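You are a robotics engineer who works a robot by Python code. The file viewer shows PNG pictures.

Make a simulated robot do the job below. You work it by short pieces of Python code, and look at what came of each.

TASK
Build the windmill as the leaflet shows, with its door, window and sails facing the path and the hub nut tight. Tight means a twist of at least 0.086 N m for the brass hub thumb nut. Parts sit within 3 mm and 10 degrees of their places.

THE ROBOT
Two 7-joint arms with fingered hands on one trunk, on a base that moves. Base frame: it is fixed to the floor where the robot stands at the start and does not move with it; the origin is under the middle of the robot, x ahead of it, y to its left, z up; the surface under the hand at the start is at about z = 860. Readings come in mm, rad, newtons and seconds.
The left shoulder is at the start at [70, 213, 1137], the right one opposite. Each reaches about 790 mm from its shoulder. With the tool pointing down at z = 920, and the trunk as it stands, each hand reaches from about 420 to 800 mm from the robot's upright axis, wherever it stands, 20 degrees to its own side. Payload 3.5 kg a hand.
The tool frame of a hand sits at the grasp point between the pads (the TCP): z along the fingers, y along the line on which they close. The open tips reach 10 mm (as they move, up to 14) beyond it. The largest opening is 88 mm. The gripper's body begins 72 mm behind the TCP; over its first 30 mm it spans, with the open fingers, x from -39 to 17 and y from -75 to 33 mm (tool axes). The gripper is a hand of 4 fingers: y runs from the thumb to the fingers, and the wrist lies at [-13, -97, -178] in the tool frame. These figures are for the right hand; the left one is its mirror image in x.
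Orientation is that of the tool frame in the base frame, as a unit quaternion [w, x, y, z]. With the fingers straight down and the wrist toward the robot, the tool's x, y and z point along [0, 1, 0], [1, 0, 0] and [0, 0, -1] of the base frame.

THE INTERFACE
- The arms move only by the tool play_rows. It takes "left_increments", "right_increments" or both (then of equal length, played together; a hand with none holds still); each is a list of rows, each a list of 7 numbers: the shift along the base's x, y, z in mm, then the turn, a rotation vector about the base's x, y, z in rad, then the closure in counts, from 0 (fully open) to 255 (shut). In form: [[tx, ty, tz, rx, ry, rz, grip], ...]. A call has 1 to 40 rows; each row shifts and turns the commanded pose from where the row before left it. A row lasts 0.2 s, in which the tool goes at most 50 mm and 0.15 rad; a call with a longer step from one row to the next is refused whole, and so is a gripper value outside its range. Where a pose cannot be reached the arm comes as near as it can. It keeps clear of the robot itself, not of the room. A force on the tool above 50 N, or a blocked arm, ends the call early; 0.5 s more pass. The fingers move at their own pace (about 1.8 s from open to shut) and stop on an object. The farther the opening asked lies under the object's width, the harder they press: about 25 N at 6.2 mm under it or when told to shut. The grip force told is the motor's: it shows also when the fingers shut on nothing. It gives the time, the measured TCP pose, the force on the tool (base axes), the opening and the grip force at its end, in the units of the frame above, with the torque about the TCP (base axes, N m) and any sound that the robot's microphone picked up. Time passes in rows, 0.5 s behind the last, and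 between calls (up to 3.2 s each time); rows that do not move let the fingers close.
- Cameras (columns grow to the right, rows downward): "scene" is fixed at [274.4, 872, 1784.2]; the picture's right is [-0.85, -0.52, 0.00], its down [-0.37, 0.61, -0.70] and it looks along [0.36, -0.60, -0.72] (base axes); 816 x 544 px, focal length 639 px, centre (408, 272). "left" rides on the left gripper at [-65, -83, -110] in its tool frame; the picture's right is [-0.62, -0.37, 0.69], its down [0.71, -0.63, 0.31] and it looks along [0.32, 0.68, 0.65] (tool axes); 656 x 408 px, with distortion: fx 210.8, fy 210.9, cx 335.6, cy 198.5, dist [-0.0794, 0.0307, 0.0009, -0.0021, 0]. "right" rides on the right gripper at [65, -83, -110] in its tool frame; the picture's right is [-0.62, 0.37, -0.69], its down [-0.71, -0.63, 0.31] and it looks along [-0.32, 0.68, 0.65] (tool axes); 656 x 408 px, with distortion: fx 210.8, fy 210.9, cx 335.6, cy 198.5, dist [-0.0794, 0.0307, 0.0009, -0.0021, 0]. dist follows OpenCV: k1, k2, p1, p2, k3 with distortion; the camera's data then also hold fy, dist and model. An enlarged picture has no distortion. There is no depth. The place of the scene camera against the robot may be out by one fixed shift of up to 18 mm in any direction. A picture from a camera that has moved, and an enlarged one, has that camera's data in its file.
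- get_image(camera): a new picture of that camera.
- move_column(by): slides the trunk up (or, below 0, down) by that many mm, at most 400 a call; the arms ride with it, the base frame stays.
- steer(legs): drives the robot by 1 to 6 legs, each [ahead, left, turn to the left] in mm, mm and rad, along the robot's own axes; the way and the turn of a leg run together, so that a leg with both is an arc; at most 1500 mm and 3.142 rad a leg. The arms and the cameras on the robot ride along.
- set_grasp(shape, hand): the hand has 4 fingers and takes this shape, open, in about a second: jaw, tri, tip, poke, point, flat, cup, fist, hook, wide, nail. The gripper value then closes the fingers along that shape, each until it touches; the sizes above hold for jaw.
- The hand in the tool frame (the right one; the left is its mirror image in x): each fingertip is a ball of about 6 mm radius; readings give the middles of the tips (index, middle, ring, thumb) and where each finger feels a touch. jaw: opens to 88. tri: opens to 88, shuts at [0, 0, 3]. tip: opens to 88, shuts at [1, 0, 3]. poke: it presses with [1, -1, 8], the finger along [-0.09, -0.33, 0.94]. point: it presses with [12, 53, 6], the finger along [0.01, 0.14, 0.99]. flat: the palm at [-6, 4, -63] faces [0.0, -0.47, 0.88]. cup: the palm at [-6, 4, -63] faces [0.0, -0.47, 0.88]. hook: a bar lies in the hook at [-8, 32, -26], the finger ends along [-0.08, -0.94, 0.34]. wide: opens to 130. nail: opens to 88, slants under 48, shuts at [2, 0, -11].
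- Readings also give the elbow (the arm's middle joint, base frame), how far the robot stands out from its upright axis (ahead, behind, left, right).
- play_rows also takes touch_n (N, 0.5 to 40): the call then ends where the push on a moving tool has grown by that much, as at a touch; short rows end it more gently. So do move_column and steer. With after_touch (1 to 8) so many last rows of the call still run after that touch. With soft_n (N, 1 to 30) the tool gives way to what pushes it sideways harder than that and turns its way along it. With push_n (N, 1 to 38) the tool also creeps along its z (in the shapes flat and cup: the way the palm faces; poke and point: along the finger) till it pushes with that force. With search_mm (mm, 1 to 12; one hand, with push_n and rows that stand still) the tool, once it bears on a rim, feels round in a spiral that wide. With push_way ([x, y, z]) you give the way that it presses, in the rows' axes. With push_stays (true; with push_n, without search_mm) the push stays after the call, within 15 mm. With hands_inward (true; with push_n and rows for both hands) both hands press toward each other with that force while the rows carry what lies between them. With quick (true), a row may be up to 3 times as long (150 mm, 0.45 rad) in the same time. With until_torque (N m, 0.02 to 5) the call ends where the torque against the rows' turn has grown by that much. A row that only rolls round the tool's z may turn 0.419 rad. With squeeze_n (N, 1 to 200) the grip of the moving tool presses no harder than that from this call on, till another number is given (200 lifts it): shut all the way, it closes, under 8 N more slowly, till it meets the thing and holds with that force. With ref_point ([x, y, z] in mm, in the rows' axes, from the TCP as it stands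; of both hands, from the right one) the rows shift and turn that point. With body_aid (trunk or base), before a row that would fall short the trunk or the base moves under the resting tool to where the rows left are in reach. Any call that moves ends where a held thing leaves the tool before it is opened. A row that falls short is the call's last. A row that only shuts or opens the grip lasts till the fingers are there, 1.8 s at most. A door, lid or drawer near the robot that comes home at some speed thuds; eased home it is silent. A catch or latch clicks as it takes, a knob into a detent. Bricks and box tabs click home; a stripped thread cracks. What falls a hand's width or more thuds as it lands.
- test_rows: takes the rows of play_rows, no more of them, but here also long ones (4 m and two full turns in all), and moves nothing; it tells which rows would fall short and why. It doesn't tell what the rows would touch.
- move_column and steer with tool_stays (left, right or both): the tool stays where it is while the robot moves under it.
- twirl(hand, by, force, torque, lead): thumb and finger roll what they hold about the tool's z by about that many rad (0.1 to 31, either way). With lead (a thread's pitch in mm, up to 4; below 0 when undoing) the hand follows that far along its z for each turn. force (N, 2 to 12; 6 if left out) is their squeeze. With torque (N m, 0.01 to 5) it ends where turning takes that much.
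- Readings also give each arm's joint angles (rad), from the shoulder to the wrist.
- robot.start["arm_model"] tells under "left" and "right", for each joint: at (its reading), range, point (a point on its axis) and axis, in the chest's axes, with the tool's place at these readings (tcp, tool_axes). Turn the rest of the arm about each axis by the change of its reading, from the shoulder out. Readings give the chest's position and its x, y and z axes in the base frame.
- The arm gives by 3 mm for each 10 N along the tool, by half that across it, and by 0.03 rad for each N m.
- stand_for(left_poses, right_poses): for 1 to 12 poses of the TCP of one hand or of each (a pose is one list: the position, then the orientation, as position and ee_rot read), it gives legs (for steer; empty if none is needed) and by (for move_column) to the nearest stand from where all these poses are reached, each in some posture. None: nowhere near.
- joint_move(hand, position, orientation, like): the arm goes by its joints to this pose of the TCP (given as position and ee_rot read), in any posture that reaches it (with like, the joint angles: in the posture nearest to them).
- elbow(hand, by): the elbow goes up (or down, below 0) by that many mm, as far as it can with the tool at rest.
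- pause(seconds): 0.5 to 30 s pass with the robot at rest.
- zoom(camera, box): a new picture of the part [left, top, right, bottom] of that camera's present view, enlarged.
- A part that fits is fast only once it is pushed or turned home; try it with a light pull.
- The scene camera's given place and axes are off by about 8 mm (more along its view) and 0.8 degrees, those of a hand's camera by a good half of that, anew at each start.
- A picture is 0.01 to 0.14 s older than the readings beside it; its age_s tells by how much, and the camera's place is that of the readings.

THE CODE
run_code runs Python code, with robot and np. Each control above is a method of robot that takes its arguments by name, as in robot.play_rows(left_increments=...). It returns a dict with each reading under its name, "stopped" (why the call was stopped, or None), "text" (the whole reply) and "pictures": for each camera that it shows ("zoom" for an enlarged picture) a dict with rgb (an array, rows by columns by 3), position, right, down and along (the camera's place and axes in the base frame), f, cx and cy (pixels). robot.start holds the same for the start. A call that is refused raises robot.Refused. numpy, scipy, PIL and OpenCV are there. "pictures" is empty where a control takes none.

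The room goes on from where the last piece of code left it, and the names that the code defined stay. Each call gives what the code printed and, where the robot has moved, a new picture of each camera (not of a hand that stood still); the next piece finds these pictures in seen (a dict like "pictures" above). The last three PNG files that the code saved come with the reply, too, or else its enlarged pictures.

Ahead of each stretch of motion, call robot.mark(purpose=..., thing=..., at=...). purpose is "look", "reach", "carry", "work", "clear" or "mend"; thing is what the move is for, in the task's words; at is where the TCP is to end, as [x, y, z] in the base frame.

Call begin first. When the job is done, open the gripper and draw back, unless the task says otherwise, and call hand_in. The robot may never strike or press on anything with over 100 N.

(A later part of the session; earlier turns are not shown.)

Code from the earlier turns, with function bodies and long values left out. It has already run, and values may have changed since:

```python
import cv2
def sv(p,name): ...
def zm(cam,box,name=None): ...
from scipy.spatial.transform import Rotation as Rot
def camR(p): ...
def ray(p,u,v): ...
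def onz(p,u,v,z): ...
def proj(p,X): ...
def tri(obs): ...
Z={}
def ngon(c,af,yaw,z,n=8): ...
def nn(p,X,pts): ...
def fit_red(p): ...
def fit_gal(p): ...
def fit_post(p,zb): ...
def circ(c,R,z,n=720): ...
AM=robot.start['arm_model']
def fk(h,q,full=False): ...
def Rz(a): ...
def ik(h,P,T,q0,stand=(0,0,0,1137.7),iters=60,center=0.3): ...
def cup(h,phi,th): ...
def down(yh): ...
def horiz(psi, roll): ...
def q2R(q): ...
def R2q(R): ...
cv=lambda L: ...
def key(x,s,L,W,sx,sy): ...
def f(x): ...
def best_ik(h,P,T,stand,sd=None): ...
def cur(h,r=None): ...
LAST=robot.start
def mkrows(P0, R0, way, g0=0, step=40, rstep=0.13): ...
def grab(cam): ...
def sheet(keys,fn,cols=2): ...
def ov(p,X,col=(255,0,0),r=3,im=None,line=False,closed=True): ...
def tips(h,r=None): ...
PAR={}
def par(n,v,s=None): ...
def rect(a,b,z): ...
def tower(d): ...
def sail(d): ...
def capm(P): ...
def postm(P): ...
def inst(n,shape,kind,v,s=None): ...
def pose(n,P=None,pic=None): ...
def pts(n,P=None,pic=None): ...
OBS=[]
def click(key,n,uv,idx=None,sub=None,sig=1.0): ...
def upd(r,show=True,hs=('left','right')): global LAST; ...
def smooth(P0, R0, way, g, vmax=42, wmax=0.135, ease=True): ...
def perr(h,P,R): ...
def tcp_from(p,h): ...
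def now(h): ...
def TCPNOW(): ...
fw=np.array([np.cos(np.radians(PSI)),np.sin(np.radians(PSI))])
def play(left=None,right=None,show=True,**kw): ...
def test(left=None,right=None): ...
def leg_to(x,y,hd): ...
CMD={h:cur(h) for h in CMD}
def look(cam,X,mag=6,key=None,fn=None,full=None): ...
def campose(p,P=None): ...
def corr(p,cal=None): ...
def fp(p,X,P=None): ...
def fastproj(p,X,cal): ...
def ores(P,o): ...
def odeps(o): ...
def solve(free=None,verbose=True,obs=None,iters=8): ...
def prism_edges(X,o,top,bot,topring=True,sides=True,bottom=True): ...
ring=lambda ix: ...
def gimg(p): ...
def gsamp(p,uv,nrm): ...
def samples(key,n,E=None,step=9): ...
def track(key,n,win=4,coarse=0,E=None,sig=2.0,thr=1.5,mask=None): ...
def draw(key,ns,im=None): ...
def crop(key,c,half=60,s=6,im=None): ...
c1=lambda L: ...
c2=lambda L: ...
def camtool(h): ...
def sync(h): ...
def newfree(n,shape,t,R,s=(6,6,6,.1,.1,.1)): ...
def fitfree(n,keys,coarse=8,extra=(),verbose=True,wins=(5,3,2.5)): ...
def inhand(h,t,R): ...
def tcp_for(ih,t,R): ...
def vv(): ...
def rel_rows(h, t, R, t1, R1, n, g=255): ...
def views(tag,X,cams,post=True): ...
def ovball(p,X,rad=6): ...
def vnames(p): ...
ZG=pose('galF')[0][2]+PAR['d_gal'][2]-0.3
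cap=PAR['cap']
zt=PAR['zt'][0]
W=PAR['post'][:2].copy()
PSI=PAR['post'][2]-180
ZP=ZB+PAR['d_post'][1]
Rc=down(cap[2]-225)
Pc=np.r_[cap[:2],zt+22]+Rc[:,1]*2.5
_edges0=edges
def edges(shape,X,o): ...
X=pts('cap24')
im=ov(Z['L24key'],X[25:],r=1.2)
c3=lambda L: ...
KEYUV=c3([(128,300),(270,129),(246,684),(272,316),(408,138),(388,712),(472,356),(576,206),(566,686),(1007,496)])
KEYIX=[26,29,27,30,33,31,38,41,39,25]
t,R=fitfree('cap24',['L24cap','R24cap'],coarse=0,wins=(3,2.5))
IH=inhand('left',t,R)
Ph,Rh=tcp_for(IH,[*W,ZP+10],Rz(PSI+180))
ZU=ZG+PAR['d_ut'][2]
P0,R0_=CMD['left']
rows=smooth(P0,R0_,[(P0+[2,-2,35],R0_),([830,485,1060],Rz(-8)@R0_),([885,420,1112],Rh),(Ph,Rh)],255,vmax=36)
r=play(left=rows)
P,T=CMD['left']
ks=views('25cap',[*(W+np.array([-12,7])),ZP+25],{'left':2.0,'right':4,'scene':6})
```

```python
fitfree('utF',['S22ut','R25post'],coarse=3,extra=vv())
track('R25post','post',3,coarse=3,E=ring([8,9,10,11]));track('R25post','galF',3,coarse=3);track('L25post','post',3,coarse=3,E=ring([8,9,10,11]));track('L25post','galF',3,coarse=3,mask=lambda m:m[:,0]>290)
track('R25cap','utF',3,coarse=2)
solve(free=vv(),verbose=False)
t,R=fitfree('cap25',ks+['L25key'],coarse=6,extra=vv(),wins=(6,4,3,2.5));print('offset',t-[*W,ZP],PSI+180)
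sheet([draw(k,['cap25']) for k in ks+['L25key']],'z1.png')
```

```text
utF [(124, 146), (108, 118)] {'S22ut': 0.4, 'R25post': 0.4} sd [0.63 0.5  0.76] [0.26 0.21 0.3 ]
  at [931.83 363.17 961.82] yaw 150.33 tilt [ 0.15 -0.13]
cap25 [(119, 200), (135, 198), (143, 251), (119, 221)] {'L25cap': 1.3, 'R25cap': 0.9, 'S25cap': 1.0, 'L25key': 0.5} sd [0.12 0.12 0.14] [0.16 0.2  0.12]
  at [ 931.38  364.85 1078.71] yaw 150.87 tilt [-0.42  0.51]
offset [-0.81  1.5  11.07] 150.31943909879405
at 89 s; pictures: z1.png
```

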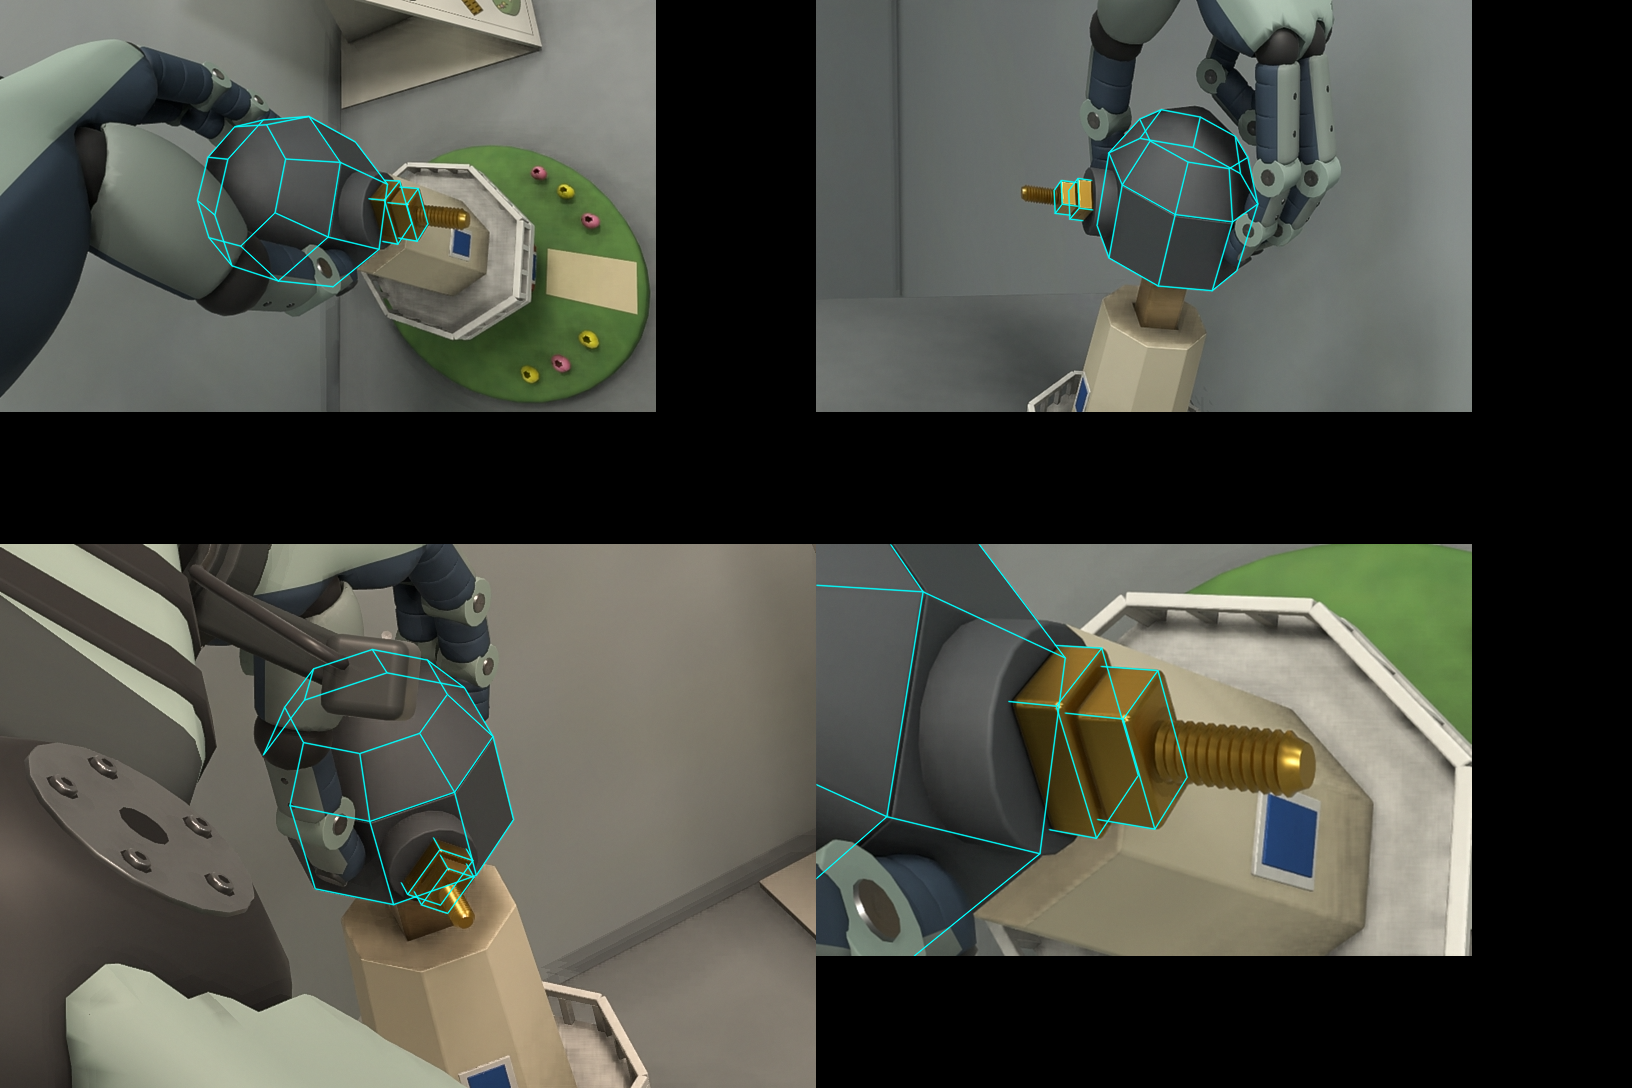

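```python
ZU=pose('utF')[0][2]+PAR['d_ut'][2]-0.5
rows,dR=rel_rows('left',t,R,[*W,ZP+3],Rz(PSI+180),2)
dz=ZP+3-ZU+3;rows+=[[0,0,-dz/11,0,0,0,255]]*11
print(len(rows),sum(w[2] for w in rows),t[2]-ZU);Pst_r=cur('left')[0]
r=play(left=rows,touch_n=6);print('went',cur('left')[0]-Pst_r)
newfree('capF','cap',np.r_[W,ZU],Rz(PSI+180))
ks=views('26cap',[*(W+np.array([-12,7])),ZU+15],{'left':2.0,'right':4,'scene':6})
sheet([draw(k,['capF']) for k in ks]+[Z[ks[1]]['rgb']],'z1.png')
```

```text
13 -36.10380802087321 33.104304882584756
t 92.6 stopped: stopped in row 13 (left hand): the force on the tool changed by as much as was asked; the commanded pose now lies on the row's line, as far along as the tool got
left [ 932.1  363.4 1068.4] F [-0.6, -0.1, 2.6] T [-0.02, 0.04, 0.02] w 47.7 g 16.3 q [ 2.16  0.34  0.65  1.27  0.21 -0.63 -1.16]
  touch [[-8.0, 27.0, 3.8], [6.7, 27.9, 2.7], None, [-0.4, -28.4, 2.2]]
["stopped in row 13 (left hand): the force on the tool changed by as much as was asked; the commanded pose now lies on the row's line, as far along as the tool got"]
went [  1.9  -2.3 -32. ]
at 93 s; pictures: scene, left, z1.png
```

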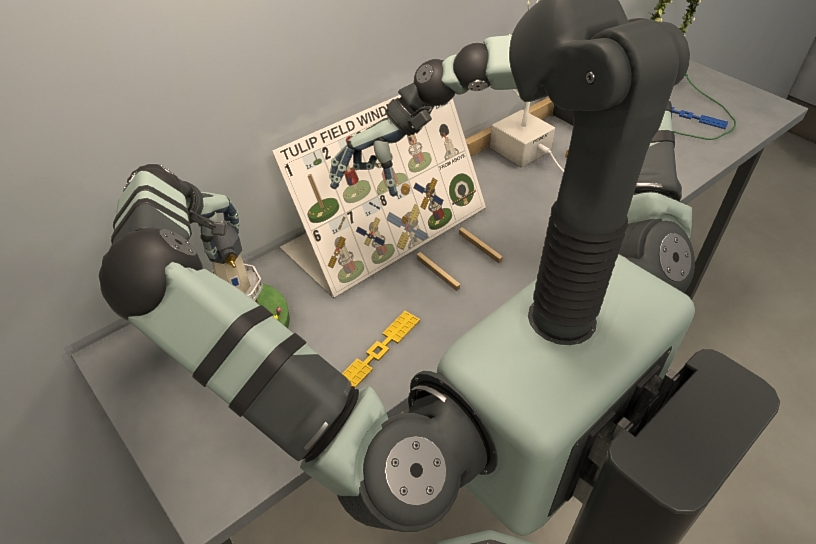

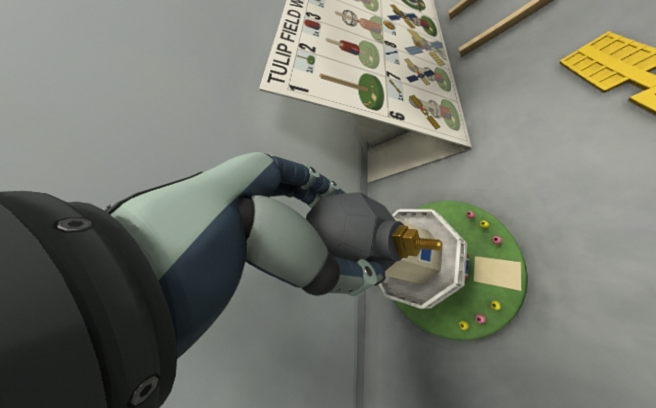

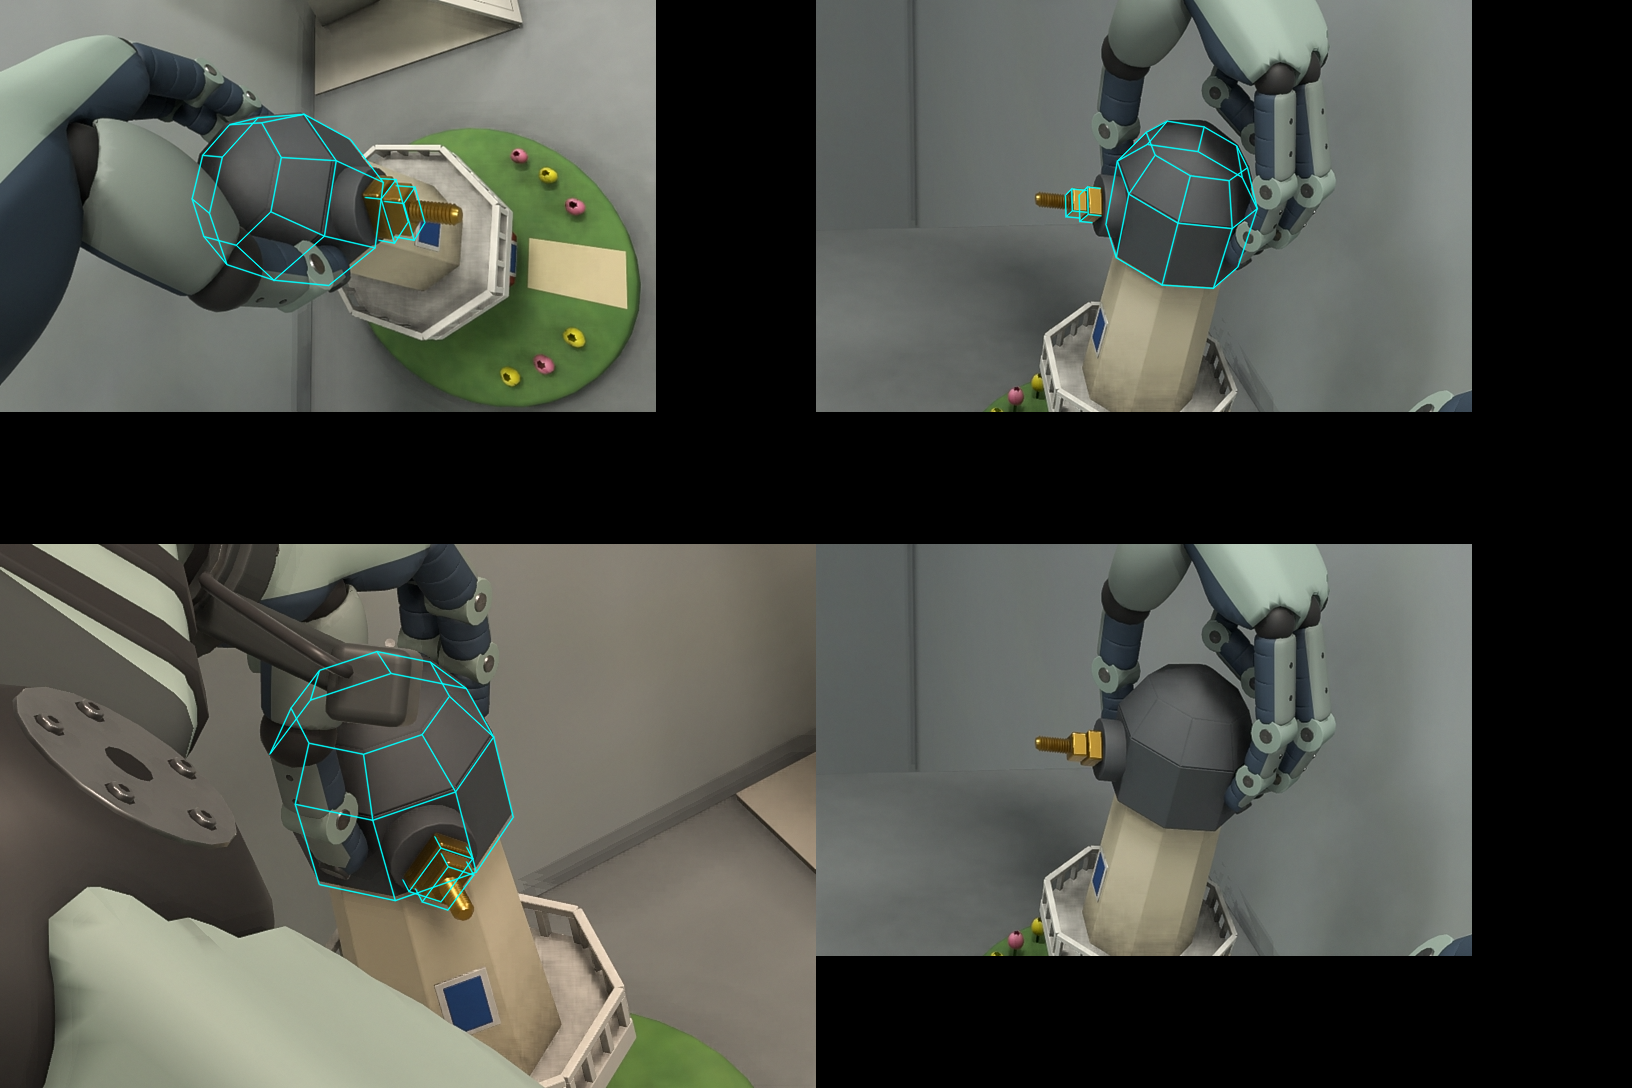

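```python
t,R=fitfree('capF',ks,coarse=4,extra=vv(),wins=(4,3,2.5));print(t-[*W,ZU])
ys=PAR['ys'];Ry=down(ys[2]-90);Py=np.r_[ys[:2],zt+8]
P0,R0_=CMD['left']
way=[(P0+[0,0,35],R0_),(P0+[-25,5,72],Rz(5)@R0_),([760,320,1060],Rz(45)@R0_),(Py+[0,0,45],Ry)]
rows=smooth(P0,R0_,way,0,vmax=38)
HUB=np.r_[W-fw*40,1061.5]
r2=mkrows(Py+[0,0,45],Ry,[(Py-[0,0,10],Ry,0,1),(Py+[0,0,60],Ry,0,1),([790,420,1060],horiz(PSI,-45),0,6),(HUB,horiz(PSI,-45),0,1)])
res=robot.test_rows(left_increments=rows+r2);print(len(rows),res['text'])
x,y,h_=LAST['robot x, y, heading'];st=(x,y,np.degrees(h_),LAST['chest position'][2])
print(st);b=best_ik('left',Py,Ry,st,sd=[np.array(LAST['left_joint angles'])]);print(b[0],b[1],b[2])
b=best_ik('left',HUB,horiz(PSI,-45),st,sd=[b[1]]);print(b[0],b[1],b[2])
```

```text
capF [(123, 200), (118, 179), (140, 245)] {'L26cap': 1.5, 'R26cap': 1.0, 'S26cap': 0.8} sd [0.41 0.36 0.45] [0.24 0.29 0.17]
  at [ 932.8   362.97 1046.69] yaw 150.52 tilt [-0.1   0.12]
[ 0.61 -0.38  1.09]
13 left hand would fall short: row 17, 18, 19, 20, 21, 22 (row 17: the arm would meet the robot's body; short by 26.0 mm and 0.367 rad; another posture of the arm reaches the last pose; with body_aid the robot looks for a place from which the rows are in reach)
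left fingertips at the last pose, as now bent (base frame): [[892.0, 369.0, 1035.0], [886.0, 359.0, 1045.0], [843.0, 401.0, 1080.0], [909.0, 403.0, 1085.0]]
(309.2, 438.2, np.float64(-16.272001381715377), 1207.9)
0.05635966515864782 [ 1.83 -0.35  0.93  1.83  1.26  0.4   0.8 ] [[ 413.88  558.07 1208.4 ]
 [ 432.74  622.88 1208.43]
 [ 501.62  571.49 1230.01]
 [ 653.12  431.72 1261.65]
 [ 561.41  293.65 1111.74]
 [ 587.9   311.33 1046.71]
 [ 620.78  308.04 1002.79]]
-2.781258245663588 [ 0.58 -0.4  -2.57  2.13 -0.54  1.83 -0.63] [[ 413.88  558.07 1208.4 ]
 [ 432.75  622.88 1208.5 ]
 [ 466.27  577.05 1140.47]
 [ 571.17  477.56  990.19]
 [ 723.27  577.22 1120.11]
 [ 757.65  638.03 1139.18]
 [ 794.2   610.12 1109.08]]
at 93 s; pictures: scene
```

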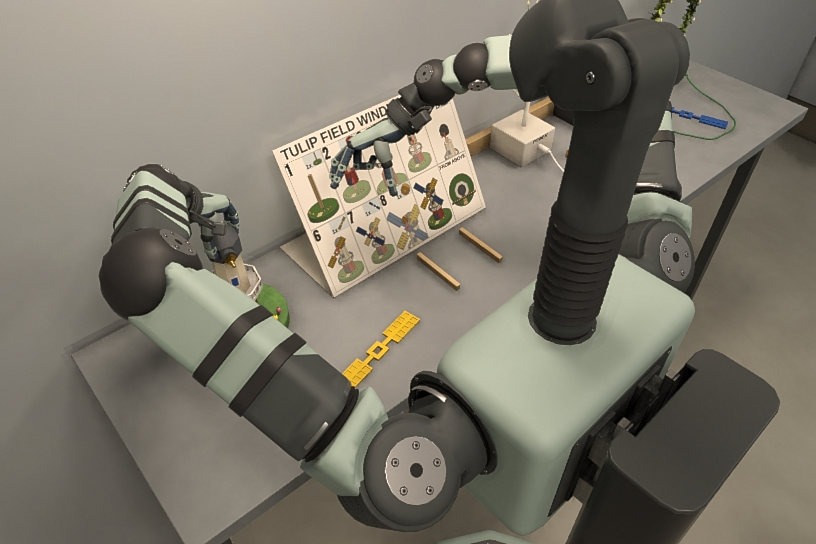

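```python
def rollz(R,a): return R@Rot.from_euler('z',a,degrees=True).as_matrix()
Rm=rollz(cup('right',PSI+12,52),8);print(Rm[:,1],horiz(PSI,-45)[:,1])
def sailpath(Pa,Ra,Ph,Rh): return smooth(Pa,Ra,[([705,335,975],Rz(-38)@Ra),([745,395,1030],Rot.from_rotvec([0,0,0]).as_matrix()@rollz(cup('right',PSI+30,72),0)),([795,425,1058],rollz(cup('right',PSI+6,28),25)),(np.array(Ph)-np.r_[fw,0]*35,Rh),(Ph,Rh)],255,vmax=36)
r3=sailpath(Py+[0,0,40],Ry,np.r_[W-fw*72,1062],horiz(PSI,-45))
r1=mkrows(P0,R0_,[(P0+[-25,5,72],Rz(5)@R0_,0,1),([760,320,1060],Rz(45)@R0_,0,1),(Py+[0,0,45],Ry,0,1),(Py-[0,0,10],Ry,0,1),(Py+[0,0,40],Ry,0,1)])
print(len(r3),robot.test_rows(left_increments=r1+r3+[[*(fw*35),0,0,0,0,255]])['text'])
def simq(h,q,P,R,rows):
    x,y,h_=LAST['robot x, y, heading'];st=(x,y,np.degrees(h_),LAST['chest position'][2]);out=[]
    for w in rows:
        P=P+w[:3];R=Rot.from_rotvec(w[3:6]).as_matrix()@R;q,e,m,Wp=ik(h,P,R,q,st,iters=25);out.append((P,R,q,e,m,Wp))
    return out
o=simq('left',np.array([1.83,-0.35,0.93,1.83,1.26,0.4,0.8]),Py+[0,0,40],Ry,r3)
for P,R,q,e,m,Wp in o[::2]+o[-1:]: print(P.round(),q,round(e,1),round(m,2),'tips',(P+R[:,0]*105).round(),(P-R[:,0]*105).round())
```

```text
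[-0.41 -0.91 -0.09] [-0.35 -0.61 -0.71]
27 left hand would fall short: row 29, 30, 31, 32 (row 29: joint 5, 7 at its end (1 is at the shoulder); short by 5.0 mm and 0.087 rad; another posture of the arm reaches the last pose; with body_aid the robot looks for a place from which the rows are in reach)
left fingertips at the last pose, as now bent (base frame): [[895.0, 367.0, 1036.0], [889.0, 358.0, 1046.0], [846.0, 399.0, 1081.0], [912.0, 402.0, 1085.0]]
[685. 294. 917.] [ 2.02 -0.29  0.99  1.97  1.2   0.33  0.76] 0.0 0.11 tips [703. 397. 917.] [667. 191. 917.]
[693. 312. 945.] [ 2.09 -0.07  1.    2.13  1.06  0.44  0.43] 0.0 0.33 tips [737. 407. 945.] [649. 217. 945.]
[702. 330. 969.] [ 2.1   0.2   1.02  2.23  0.89  0.47 -0.04] 0.0 0.29 tips [769. 411. 969.] [635. 249. 969.]
[713. 349. 989.] [ 2.1   0.41  1.05  2.27  0.8   0.44 -0.49] 0.0 0.24 tips [797. 411. 996.] [628. 287. 982.]
[ 725.  369. 1008.] [ 2.09  0.6   1.1   2.3   0.76  0.35 -0.91] 0.0 0.22 tips [ 821.  409. 1025.] [629. 329. 991.]
[ 738.  387. 1023.] [ 2.08  0.75  1.14  2.29  0.73  0.22 -1.3 ] 0.0 0.23 tips [ 838.  403. 1050.] [637. 372. 996.]
[ 750.  399. 1034.] [ 2.07  0.83  1.17  2.28  0.72  0.15 -1.62] 0.0 0.23 tips [ 847.  392. 1074.] [653. 406. 994.]
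[ 761.  409. 1042.] [ 2.07  0.9   1.18  2.32  0.71  0.19 -1.91] 0.0 0.19 tips [ 846.  385. 1099.] [676. 433. 985.]
[ 772.  418. 1050.] [ 2.06  0.98  1.17  2.35  0.67  0.21 -2.22] 0.0 0.17 tips [ 839.  378. 1120.] [704. 457. 979.]
[ 783.  423. 1055.] [ 2.06  1.05  1.14  2.35  0.59  0.2  -2.56] 0.0 0.16 tips [ 828.  372. 1135.] [738. 475. 975.]
[ 797.  425. 1058.] [ 2.09  1.09  1.03  2.34  0.47  0.19 -2.91] 0.0 0.1 tips [ 817.  366. 1143.] [777. 484. 974.]
[ 811.  423. 1061.] [ 2.32  0.96  0.6   2.35  0.12  0.32 -3.  ] 62.0 0.0 tips [ 805.  360. 1145.] [817. 486. 977.]
[ 831.  418. 1062.] [ 2.33 -0.07 -0.39  2.28 -1.29  0.51 -3.  ] 106.1 0.0 tips [ 801.  354. 1139.] [862. 483. 985.]
[ 870.  399. 1062.] [ 2.22 -0.25 -0.52  2.08 -1.4   0.6  -3.  ] 53.5 0.0 tips [ 833.  335. 1136.] [906. 464. 988.]
[ 870.  399. 1062.] [ 2.22 -0.25 -0.52  2.08 -1.4   0.6  -3.  ] 53.5 0.0 tips [ 833.  335. 1136.] [906. 464. 988.]
at 93 s; pictures: scene
```

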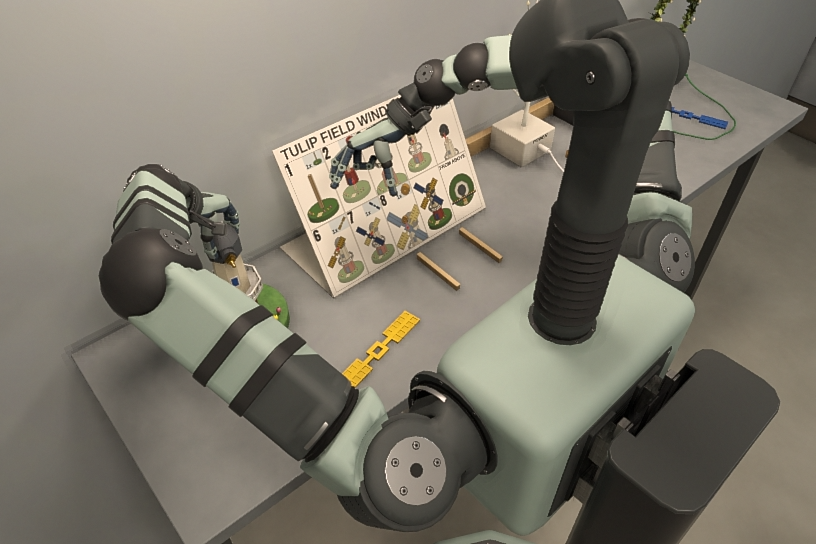

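```python
rng=np.random.default_rng(0)
def sols(h,P,T,st,n=14):
    lo,hi=np.array(AM[h]['range']).T;out=[]
    for i in range(n):
        s=np.array([rng.uniform(0,2.5),rng.uniform(0,1.4),rng.uniform(-1,1.5),rng.uniform(1,2.2),rng.uniform(-1,1),rng.uniform(-1,1),rng.uniform(-2.8,2.8)])
        q,e,m,Wp=ik(h,P,T,s,st,iters=60)
        if e<1.5 and not any(np.abs(q-o[1]).max()<0.7 for o in out): out.append((m,q,Wp))
    return sorted(out,key=lambda o:-o[0])
HUBP=np.r_[W-fw*45,1062]
for h in('left','right'):
    for roll in (-45,135,45,-135,-90 if h=='left' else 90,180):
        print(h,roll)
        for m,q,Wp in sols(h,HUBP,horiz(PSI,roll),st)[:3]: print('   ',round(m,2),q,'elbow',Wp[3].round(),'wrist',Wp[5].round())
```

```text
left -45
    0.39 [1.81 0.95 1.08 2.05 0.14 0.3  2.61] elbow [ 678.  787. 1242.] wrist [ 768.  526. 1139.]
left 135
    0.18 [ 0.44  0.27  2.09  1.69 -1.28  0.08 -2.2 ] elbow [579. 637. 951.] wrist [709. 422. 985.]
left 45
    0.33 [ 1.16  0.6   1.61  2.04 -0.53  1.68  0.22] elbow [ 702.  694. 1106.] wrist [ 700.  407. 1122.]
    0.03 [ 2.1  -0.    0.77  1.96  1.33  0.72  2.97] elbow [ 681.  528. 1340.] wrist [ 700.  406. 1122.]
left -135
    0.19 [ 1.22  0.81  1.09  1.7  -1.17 -0.04 -2.81] elbow [ 683.  754. 1119.] wrist [ 777.  541. 1002.]
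    0.08 [ 0.36 -0.29 -2.48  1.67  1.33  0.05  2.35] elbow [533. 522. 948.] wrist [ 777.  541. 1002.]
left -90
    0.21 [ 1.01  1.04  1.77  1.92 -0.16 -0.05  2.79] elbow [ 645.  812. 1122.] wrist [ 787.  558. 1075.]
left 180
    0.25 [ 0.65  0.59  1.77  1.64 -1.21 -0.09 -2.49] elbow [ 628.  711. 1004.] wrist [745. 485. 965.]
right -45
right 135
    0.24 [ 0.56 -0.16  1.95  1.33 -0.96  0.01  2.42] elbow [490. 239. 971.] wrist [ 700.  407. 1002.]
    0.03 [ 1.73 -0.37  0.72  1.41  0.57  1.74 -1.02] elbow [ 606.  259. 1230.] wrist [ 700.  406. 1002.]
    0.0 [ 1.79 -0.4   0.51  1.45 -0.18  1.73 -1.55] elbow [ 604.  263. 1241.] wrist [ 700.  406. 1002.]
right 45
    0.36 [ 0.99 -0.04  1.89  1.59 -0.29  1.36  1.74] elbow [ 565.  181. 1054.] wrist [ 709.  422. 1139.]
    0.14 [ 1.95 -0.26  1.1   1.5   0.97  0.72 -2.3 ] elbow [ 595.  236. 1300.] wrist [ 709.  422. 1139.]
right -135
right 90
    0.46 [ 0.9   0.06  1.69  1.61 -0.82  0.8   2.06] elbow [ 542.  160. 1027.] wrist [ 691.  390. 1075.]
    0.21 [ 1.93 -0.2   0.81  1.67  0.26  1.26 -2.01] elbow [ 599.  212. 1289.] wrist [ 691.  390. 1075.]
right 180
at 93 s; pictures: none, as the robot has not moved
```

```python
P0,R0_=CMD['left']
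Pa=P0+[-50,-8,68]
robot.mark(purpose='clear',thing='cap',at=list(map(float,Pa)))
r=play(left=[[0,0,0,0,0,0,0]]+smooth(P0,R0_,[(P0+[0,0,42],R0_),(Pa,Rz(10)@R0_)],0,vmax=36))
robot.mark(purpose='reach',thing='yellow sail',at=list(map(float,Py)))
r=upd(robot.set_grasp(shape='nail',hand='left'),show=False);print(r['left_fingertips'])
P0,R0_=CMD['left']
rows=smooth(P0,R0_,[([770,318,1050],Rz(36)@R0_),(np.r_[ys[:2],zt+38],Ry)],143,vmax=38);test(left=rows)
r=play(left=rows+[[0,0,0,0,0,0,143]]);print(r['left_fingertips'])
look('left',[*ys[:2],866],2.2,'L27ys');look('right',[*ys[:2],880],5,'R27ys');look('scene',[*ys[:2],880],6,'S27ys')
sheet([draw(k,'ys') for k in('L27ys','R27ys','S27ys')],'z1.png')
```

```text
t 95.9 stopped: None
left [ 881.7  357.3 1136. ] F [-0.3, -0.2, 0.2] T [-0.03, 0.01, 0.03] w 87.5 g 0.0 q [ 2.41  0.37  0.69  1.54  0.35 -0.5  -0.92]
  err left [ 0.4 -1.9  0.4] [-0.12 -0.08  0.08]
[[-0.9, 48.0, 3.0], [8.0, -3.3, -37.7], [21.1, -6.1, -45.7], [0.5, -50.1, 1.0]]
left 11 every row is in reach
t 99.9 stopped: None
left [682.4 288.1 900.3] F [0.3, -0.2, 0.5] T [-0.02, 0.01, 0.0] w 39.2 g 0.0 q [ 1.98 -0.35  0.97  1.9   1.23  0.3   0.85]
  err left [ 0.6   0.99 -1.37] [ 0.15 -0.33 -0.16]
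[[-1.4, 24.8, -10.2], [8.4, -3.5, -39.1], [21.1, -6.1, -45.7], [-0.8, -25.6, -12.5]]
at 100 s; pictures: scene, left, z1.png
```

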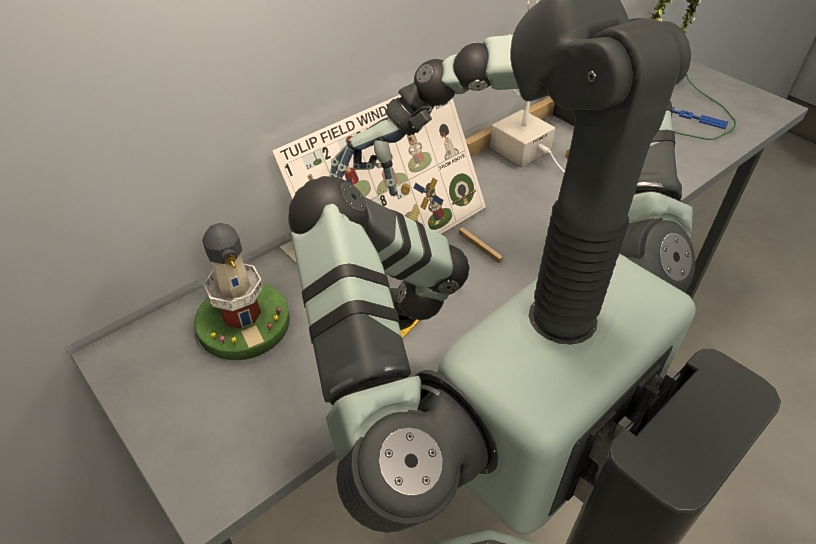

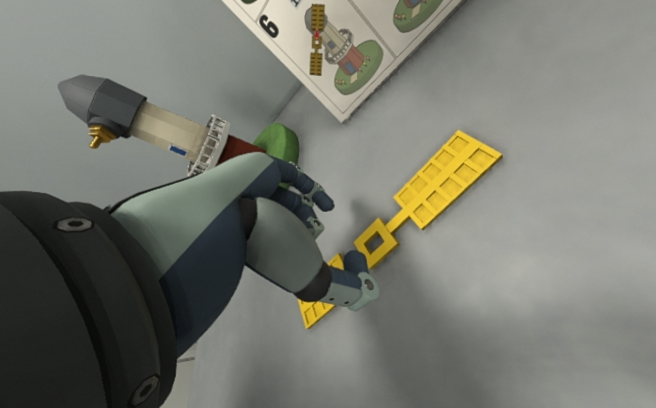

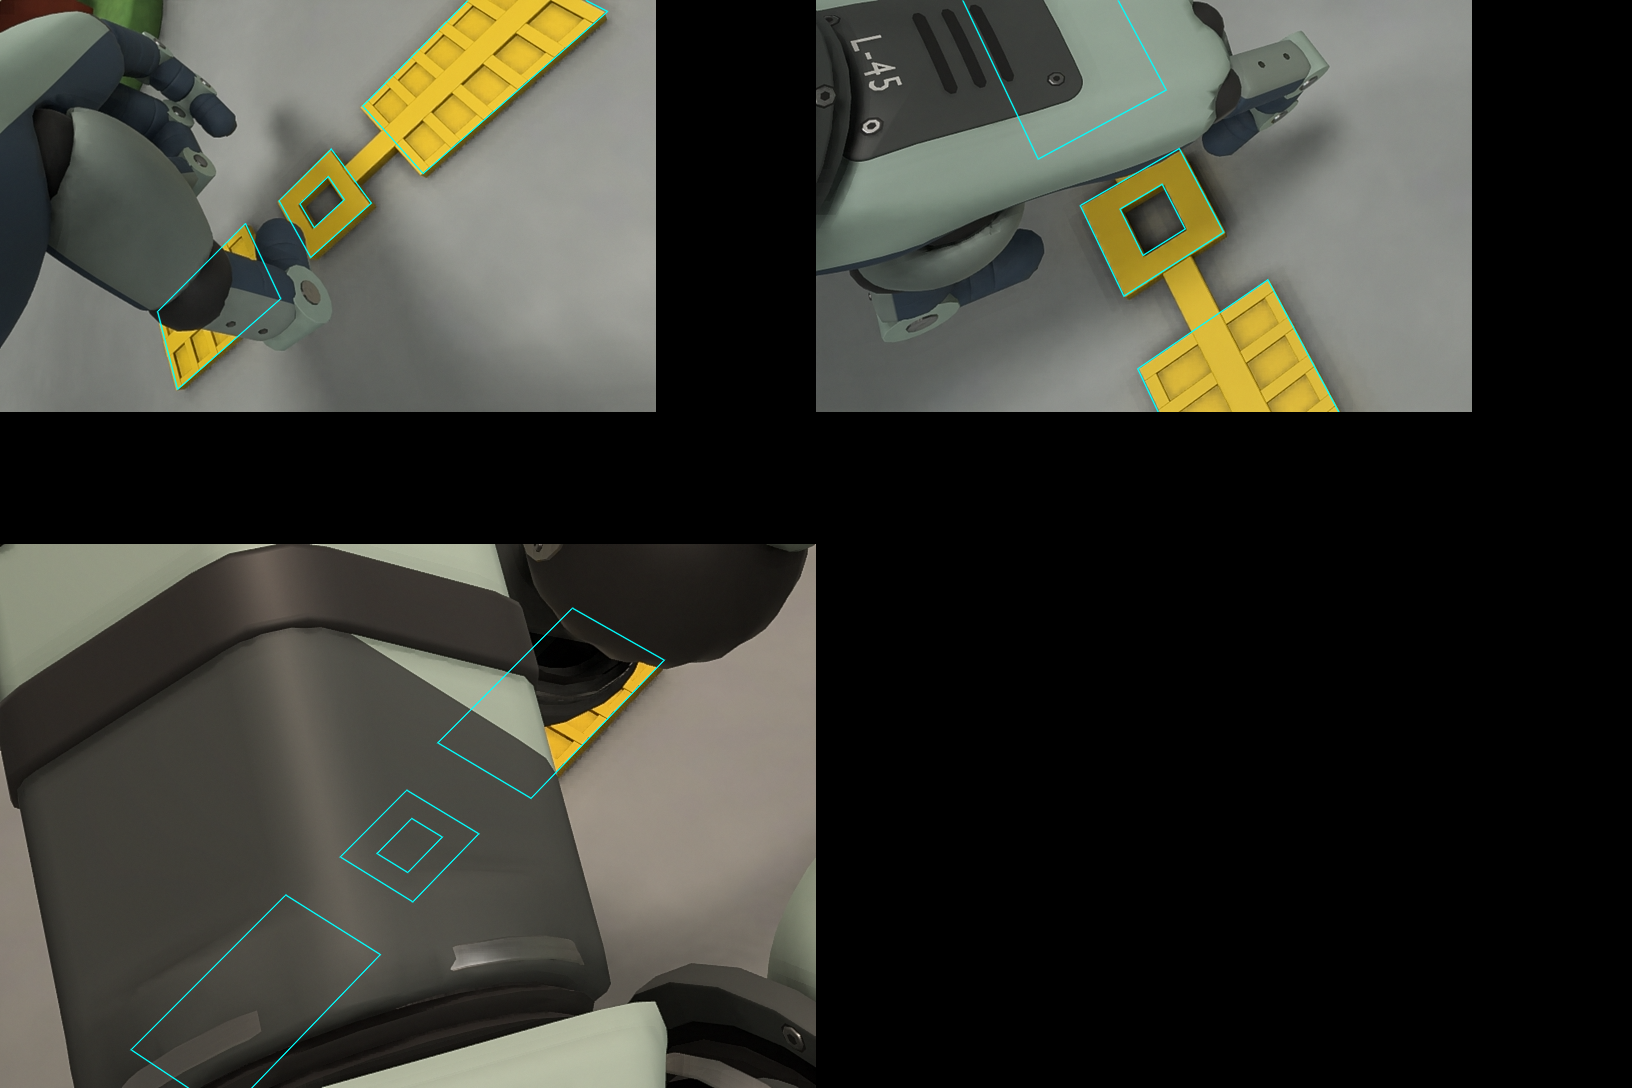

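```python
track('L27ys','ys',3,coarse=3);track('R27ys','ys',3,coarse=3,mask=lambda m:m[:,1]>150);solve(free=vv(),verbose=False)
ti,e1=tri([(corr(Z['L27ys']),221,121),(corr(Z['R27ys']),406,136)]);tt,e2=tri([(corr(Z['L27ys']),282,241),(corr(Z['R27ys']),204,256)])
print(ti,e1,tt,e2,'mid',(ti+tt)/2,'ys',ys)
P,T=CMD['left'];f=np.array(LAST['left_fingertips']);print('cmd tips',P+T@f[0],P+T@f[3],'reading',tips('left')[[0,3]])
ks=views('27cap',[*(W+np.array([-15,9])),ZU+18],{'right':5,'scene':6,'left':4})
look('right',[*W,975],3.4,'R27post');track('R27post','post',3,coarse=3,E=ring([8,9,10,11]));track('R27post','utF',3,coarse=2)
OBS[:]=[o for o in OBS if o[1]!='capF']
t,R=fitfree('capF',ks,coarse=4,extra=vv(),wins=(4,3,2.5));print(t-[*W,ZU])
sheet([draw(k,['capF']) for k in ks],'z1.png')
```

```text
[706.28 282.67 911.47] [0.4, 0.4] [657.06 288.31 910.3 ] [0.3, 0.3] mid [681.67 285.49 910.89] ys [683.   289.09  84.16]
cmd tips [707.53 285.17 909.13] [657.45 290.9  911.43] reading [[707.   284.28 910.37]
 [656.92 289.87 912.94]]
capF [(159, 220), (188, 245), (199, 297)] {'R27cap': 0.8, 'S27cap': 0.8, 'L27cap': 0.8} sd [0.13 0.13 0.16] [0.17 0.18 0.13]
  at [ 932.37  363.19 1046.57] yaw 150.63 tilt [0.08 0.35]
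[ 0.17 -0.17  0.96]
at 100 s; pictures: z1.png
```

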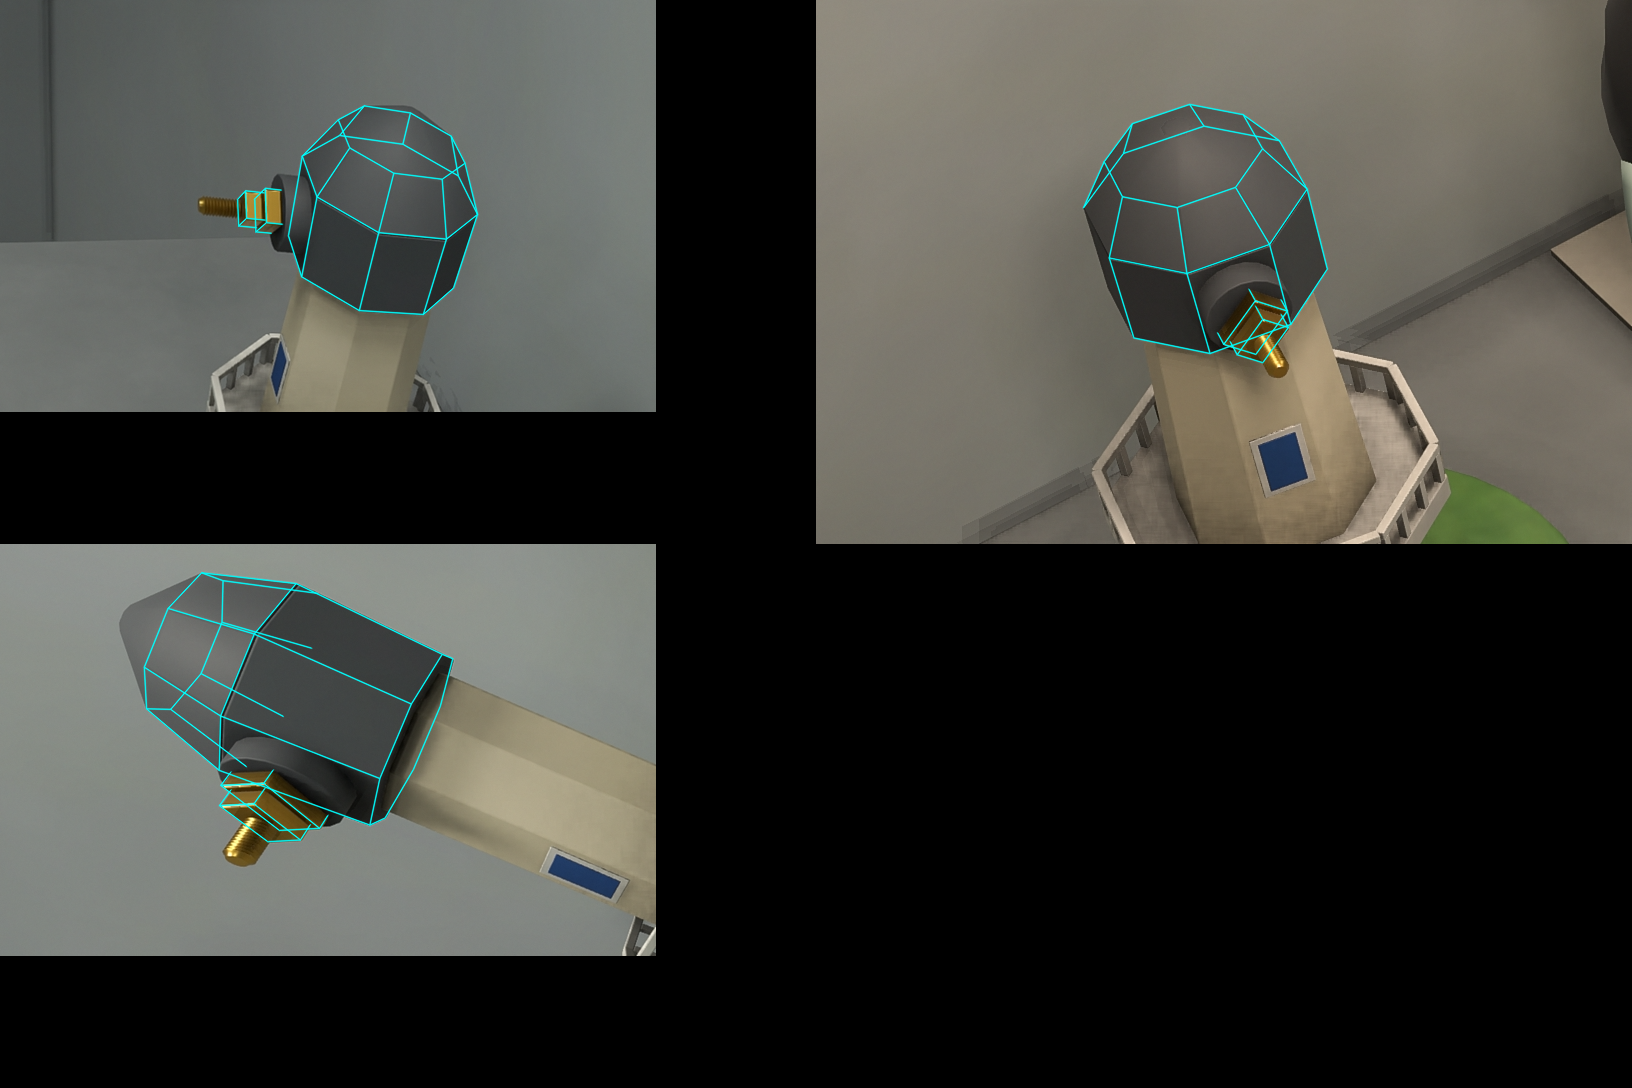

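```python
d=np.r_[ys[:2]-((ti+tt)/2)[:2],0];print(d)
rows=[[d[0]*.6,d[1]*.6,-14,0,0,0,143],[d[0]*.4,d[1]*.4,-14,0,0,0,143],[0,0,-8,0,0,0,143]]
r=play(left=rows)
r=play(left=[[0,0,0,0,0,0,143]]*5,push_n=3);print(r['left_fingertips'],r.get('left_mean force'),tips('left')[[0,3]])
look('left',[*ys[:2],866],3,'L28ys');look('right',[*ys[:2],870],6,'R28ys')
sheet([draw(k,'ys') for k in('L28ys','R28ys')],'z1.png')
```

```text
[1.33 3.6  0.  ]
t 101.7 stopped: None
left [684.1 291.  864.6] F [0.7, 0.4, -0.3] T [-0.01, -0.03, -0.01] w 39.2 g 0.1 q [ 1.86 -0.38  0.89  1.84  1.21  0.38  0.84]
  err left [ 0.22  1.69 -1.67] [ 0.15 -0.33 -0.16]
t 103.1 stopped: None
left [683.2 292.6 858.9] F [0.2, -0.2, -0.2] T [0.02, 0.02, 0.02] w 39.2 g 0.0 q [ 1.85 -0.38  0.88  1.84  1.2   0.39  0.84]
[[-1.4, 24.8, -10.2], [8.4, -3.5, -39.1], [21.1, -6.1, -45.7], [-0.8, -25.6, -12.5]] [0.08, -0.18, -0.19] [[707.8  288.78 868.97]
 [657.72 294.37 871.54]]
at 103 s; pictures: scene, left, z1.png
```

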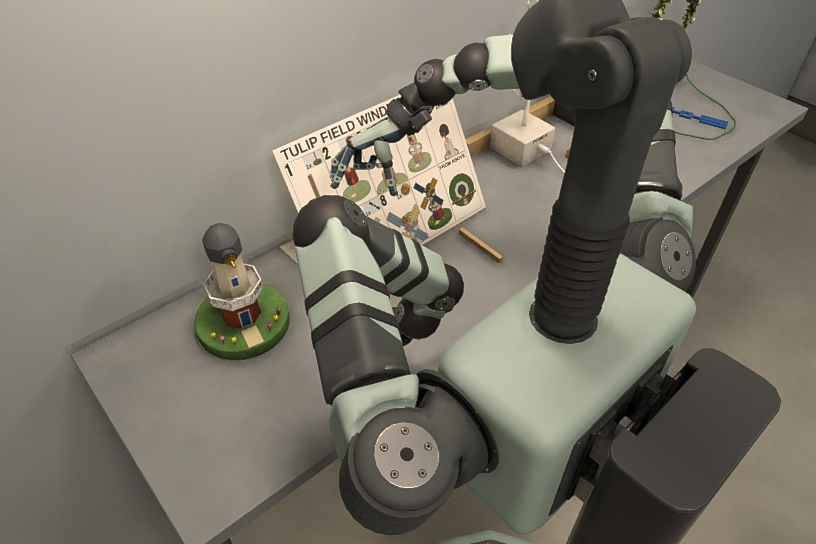

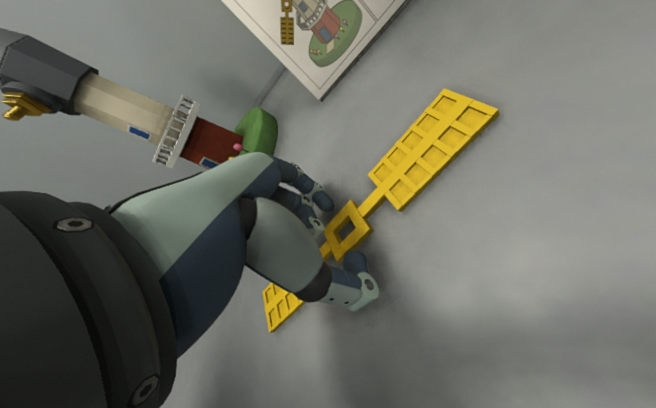

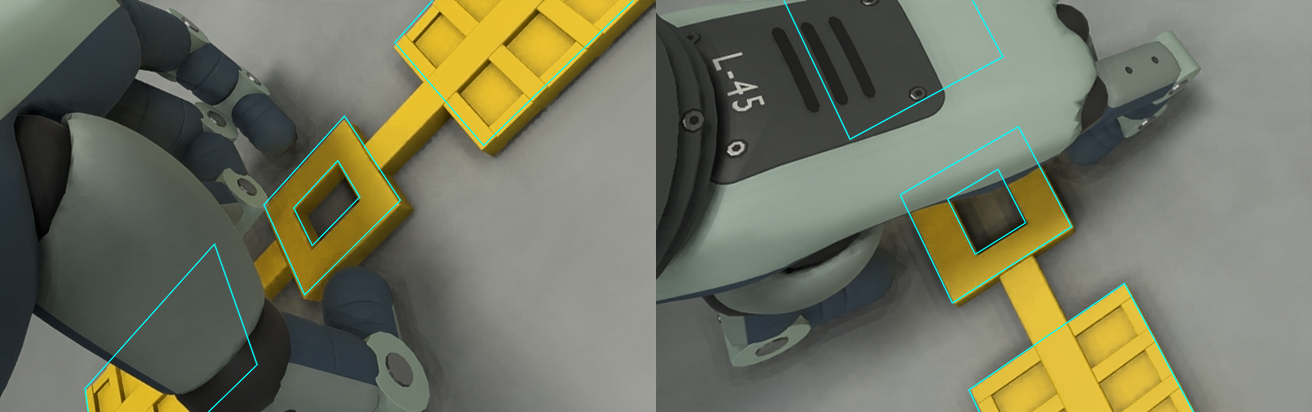

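```python
r=play(left=[[0,0,0,0,0,0,143]]*5,push_n=3);print(r['left_fingertips'],r.get('left_mean force'),tips('left')[[0,3]])
if r['left_contact_force'][2]>1.5:
    r=play(left=[[0,0,0,0,0,0,255]]*3,push_n=3,squeeze_n=5);print(r['left_fingertips'],r.get('left_mean force'),tips('left')[[0,3]])
look('left',[*ys[:2],866],3,'L29ys');look('right',[*ys[:2],870],6,'R29ys')
sheet([draw(k,'ys') for k in('L29ys','R29ys')],'z1.png')
```

```text
t 104.3 stopped: None
left [683.5 292.9 856.1] F [0.9, 0.5, 2.3] T [-0.02, -0.02, 0.03] w 39.2 g 0.0 q [ 1.84 -0.39  0.87  1.83  1.2   0.4   0.84]
  touch [[-4.0, 22.3, -4.2], None, None, None]
[[-0.7, 24.9, -11.0], [8.4, -3.5, -39.1], [21.1, -6.1, -45.7], [-0.8, -25.6, -12.5]] [0.0, 0.19, 0.39] [[708.24 289.77 867.04]
 [657.98 294.67 868.67]]
t 106.1 stopped: None
left [683.5 293.  855.9] F [-0.9, 1.9, 4.6] T [0.01, -0.01, 0.01] w 23.2 g 4.9 q [ 1.84 -0.39  0.87  1.82  1.2   0.4   0.84]
  touch [[-2.2, 12.8, -8.0], None, None, [-1.7, -15.2, -9.4]]
[[-2.1, 17.0, -10.8], [7.1, -2.9, -46.0], [20.8, -5.9, -50.9], [-2.1, -19.8, -10.6]] [0.21, -0.03, 3.35] [[700.24 289.26 866.66]
 [663.62 292.9  866.56]]
at 106 s; pictures: scene, left, z1.png
```

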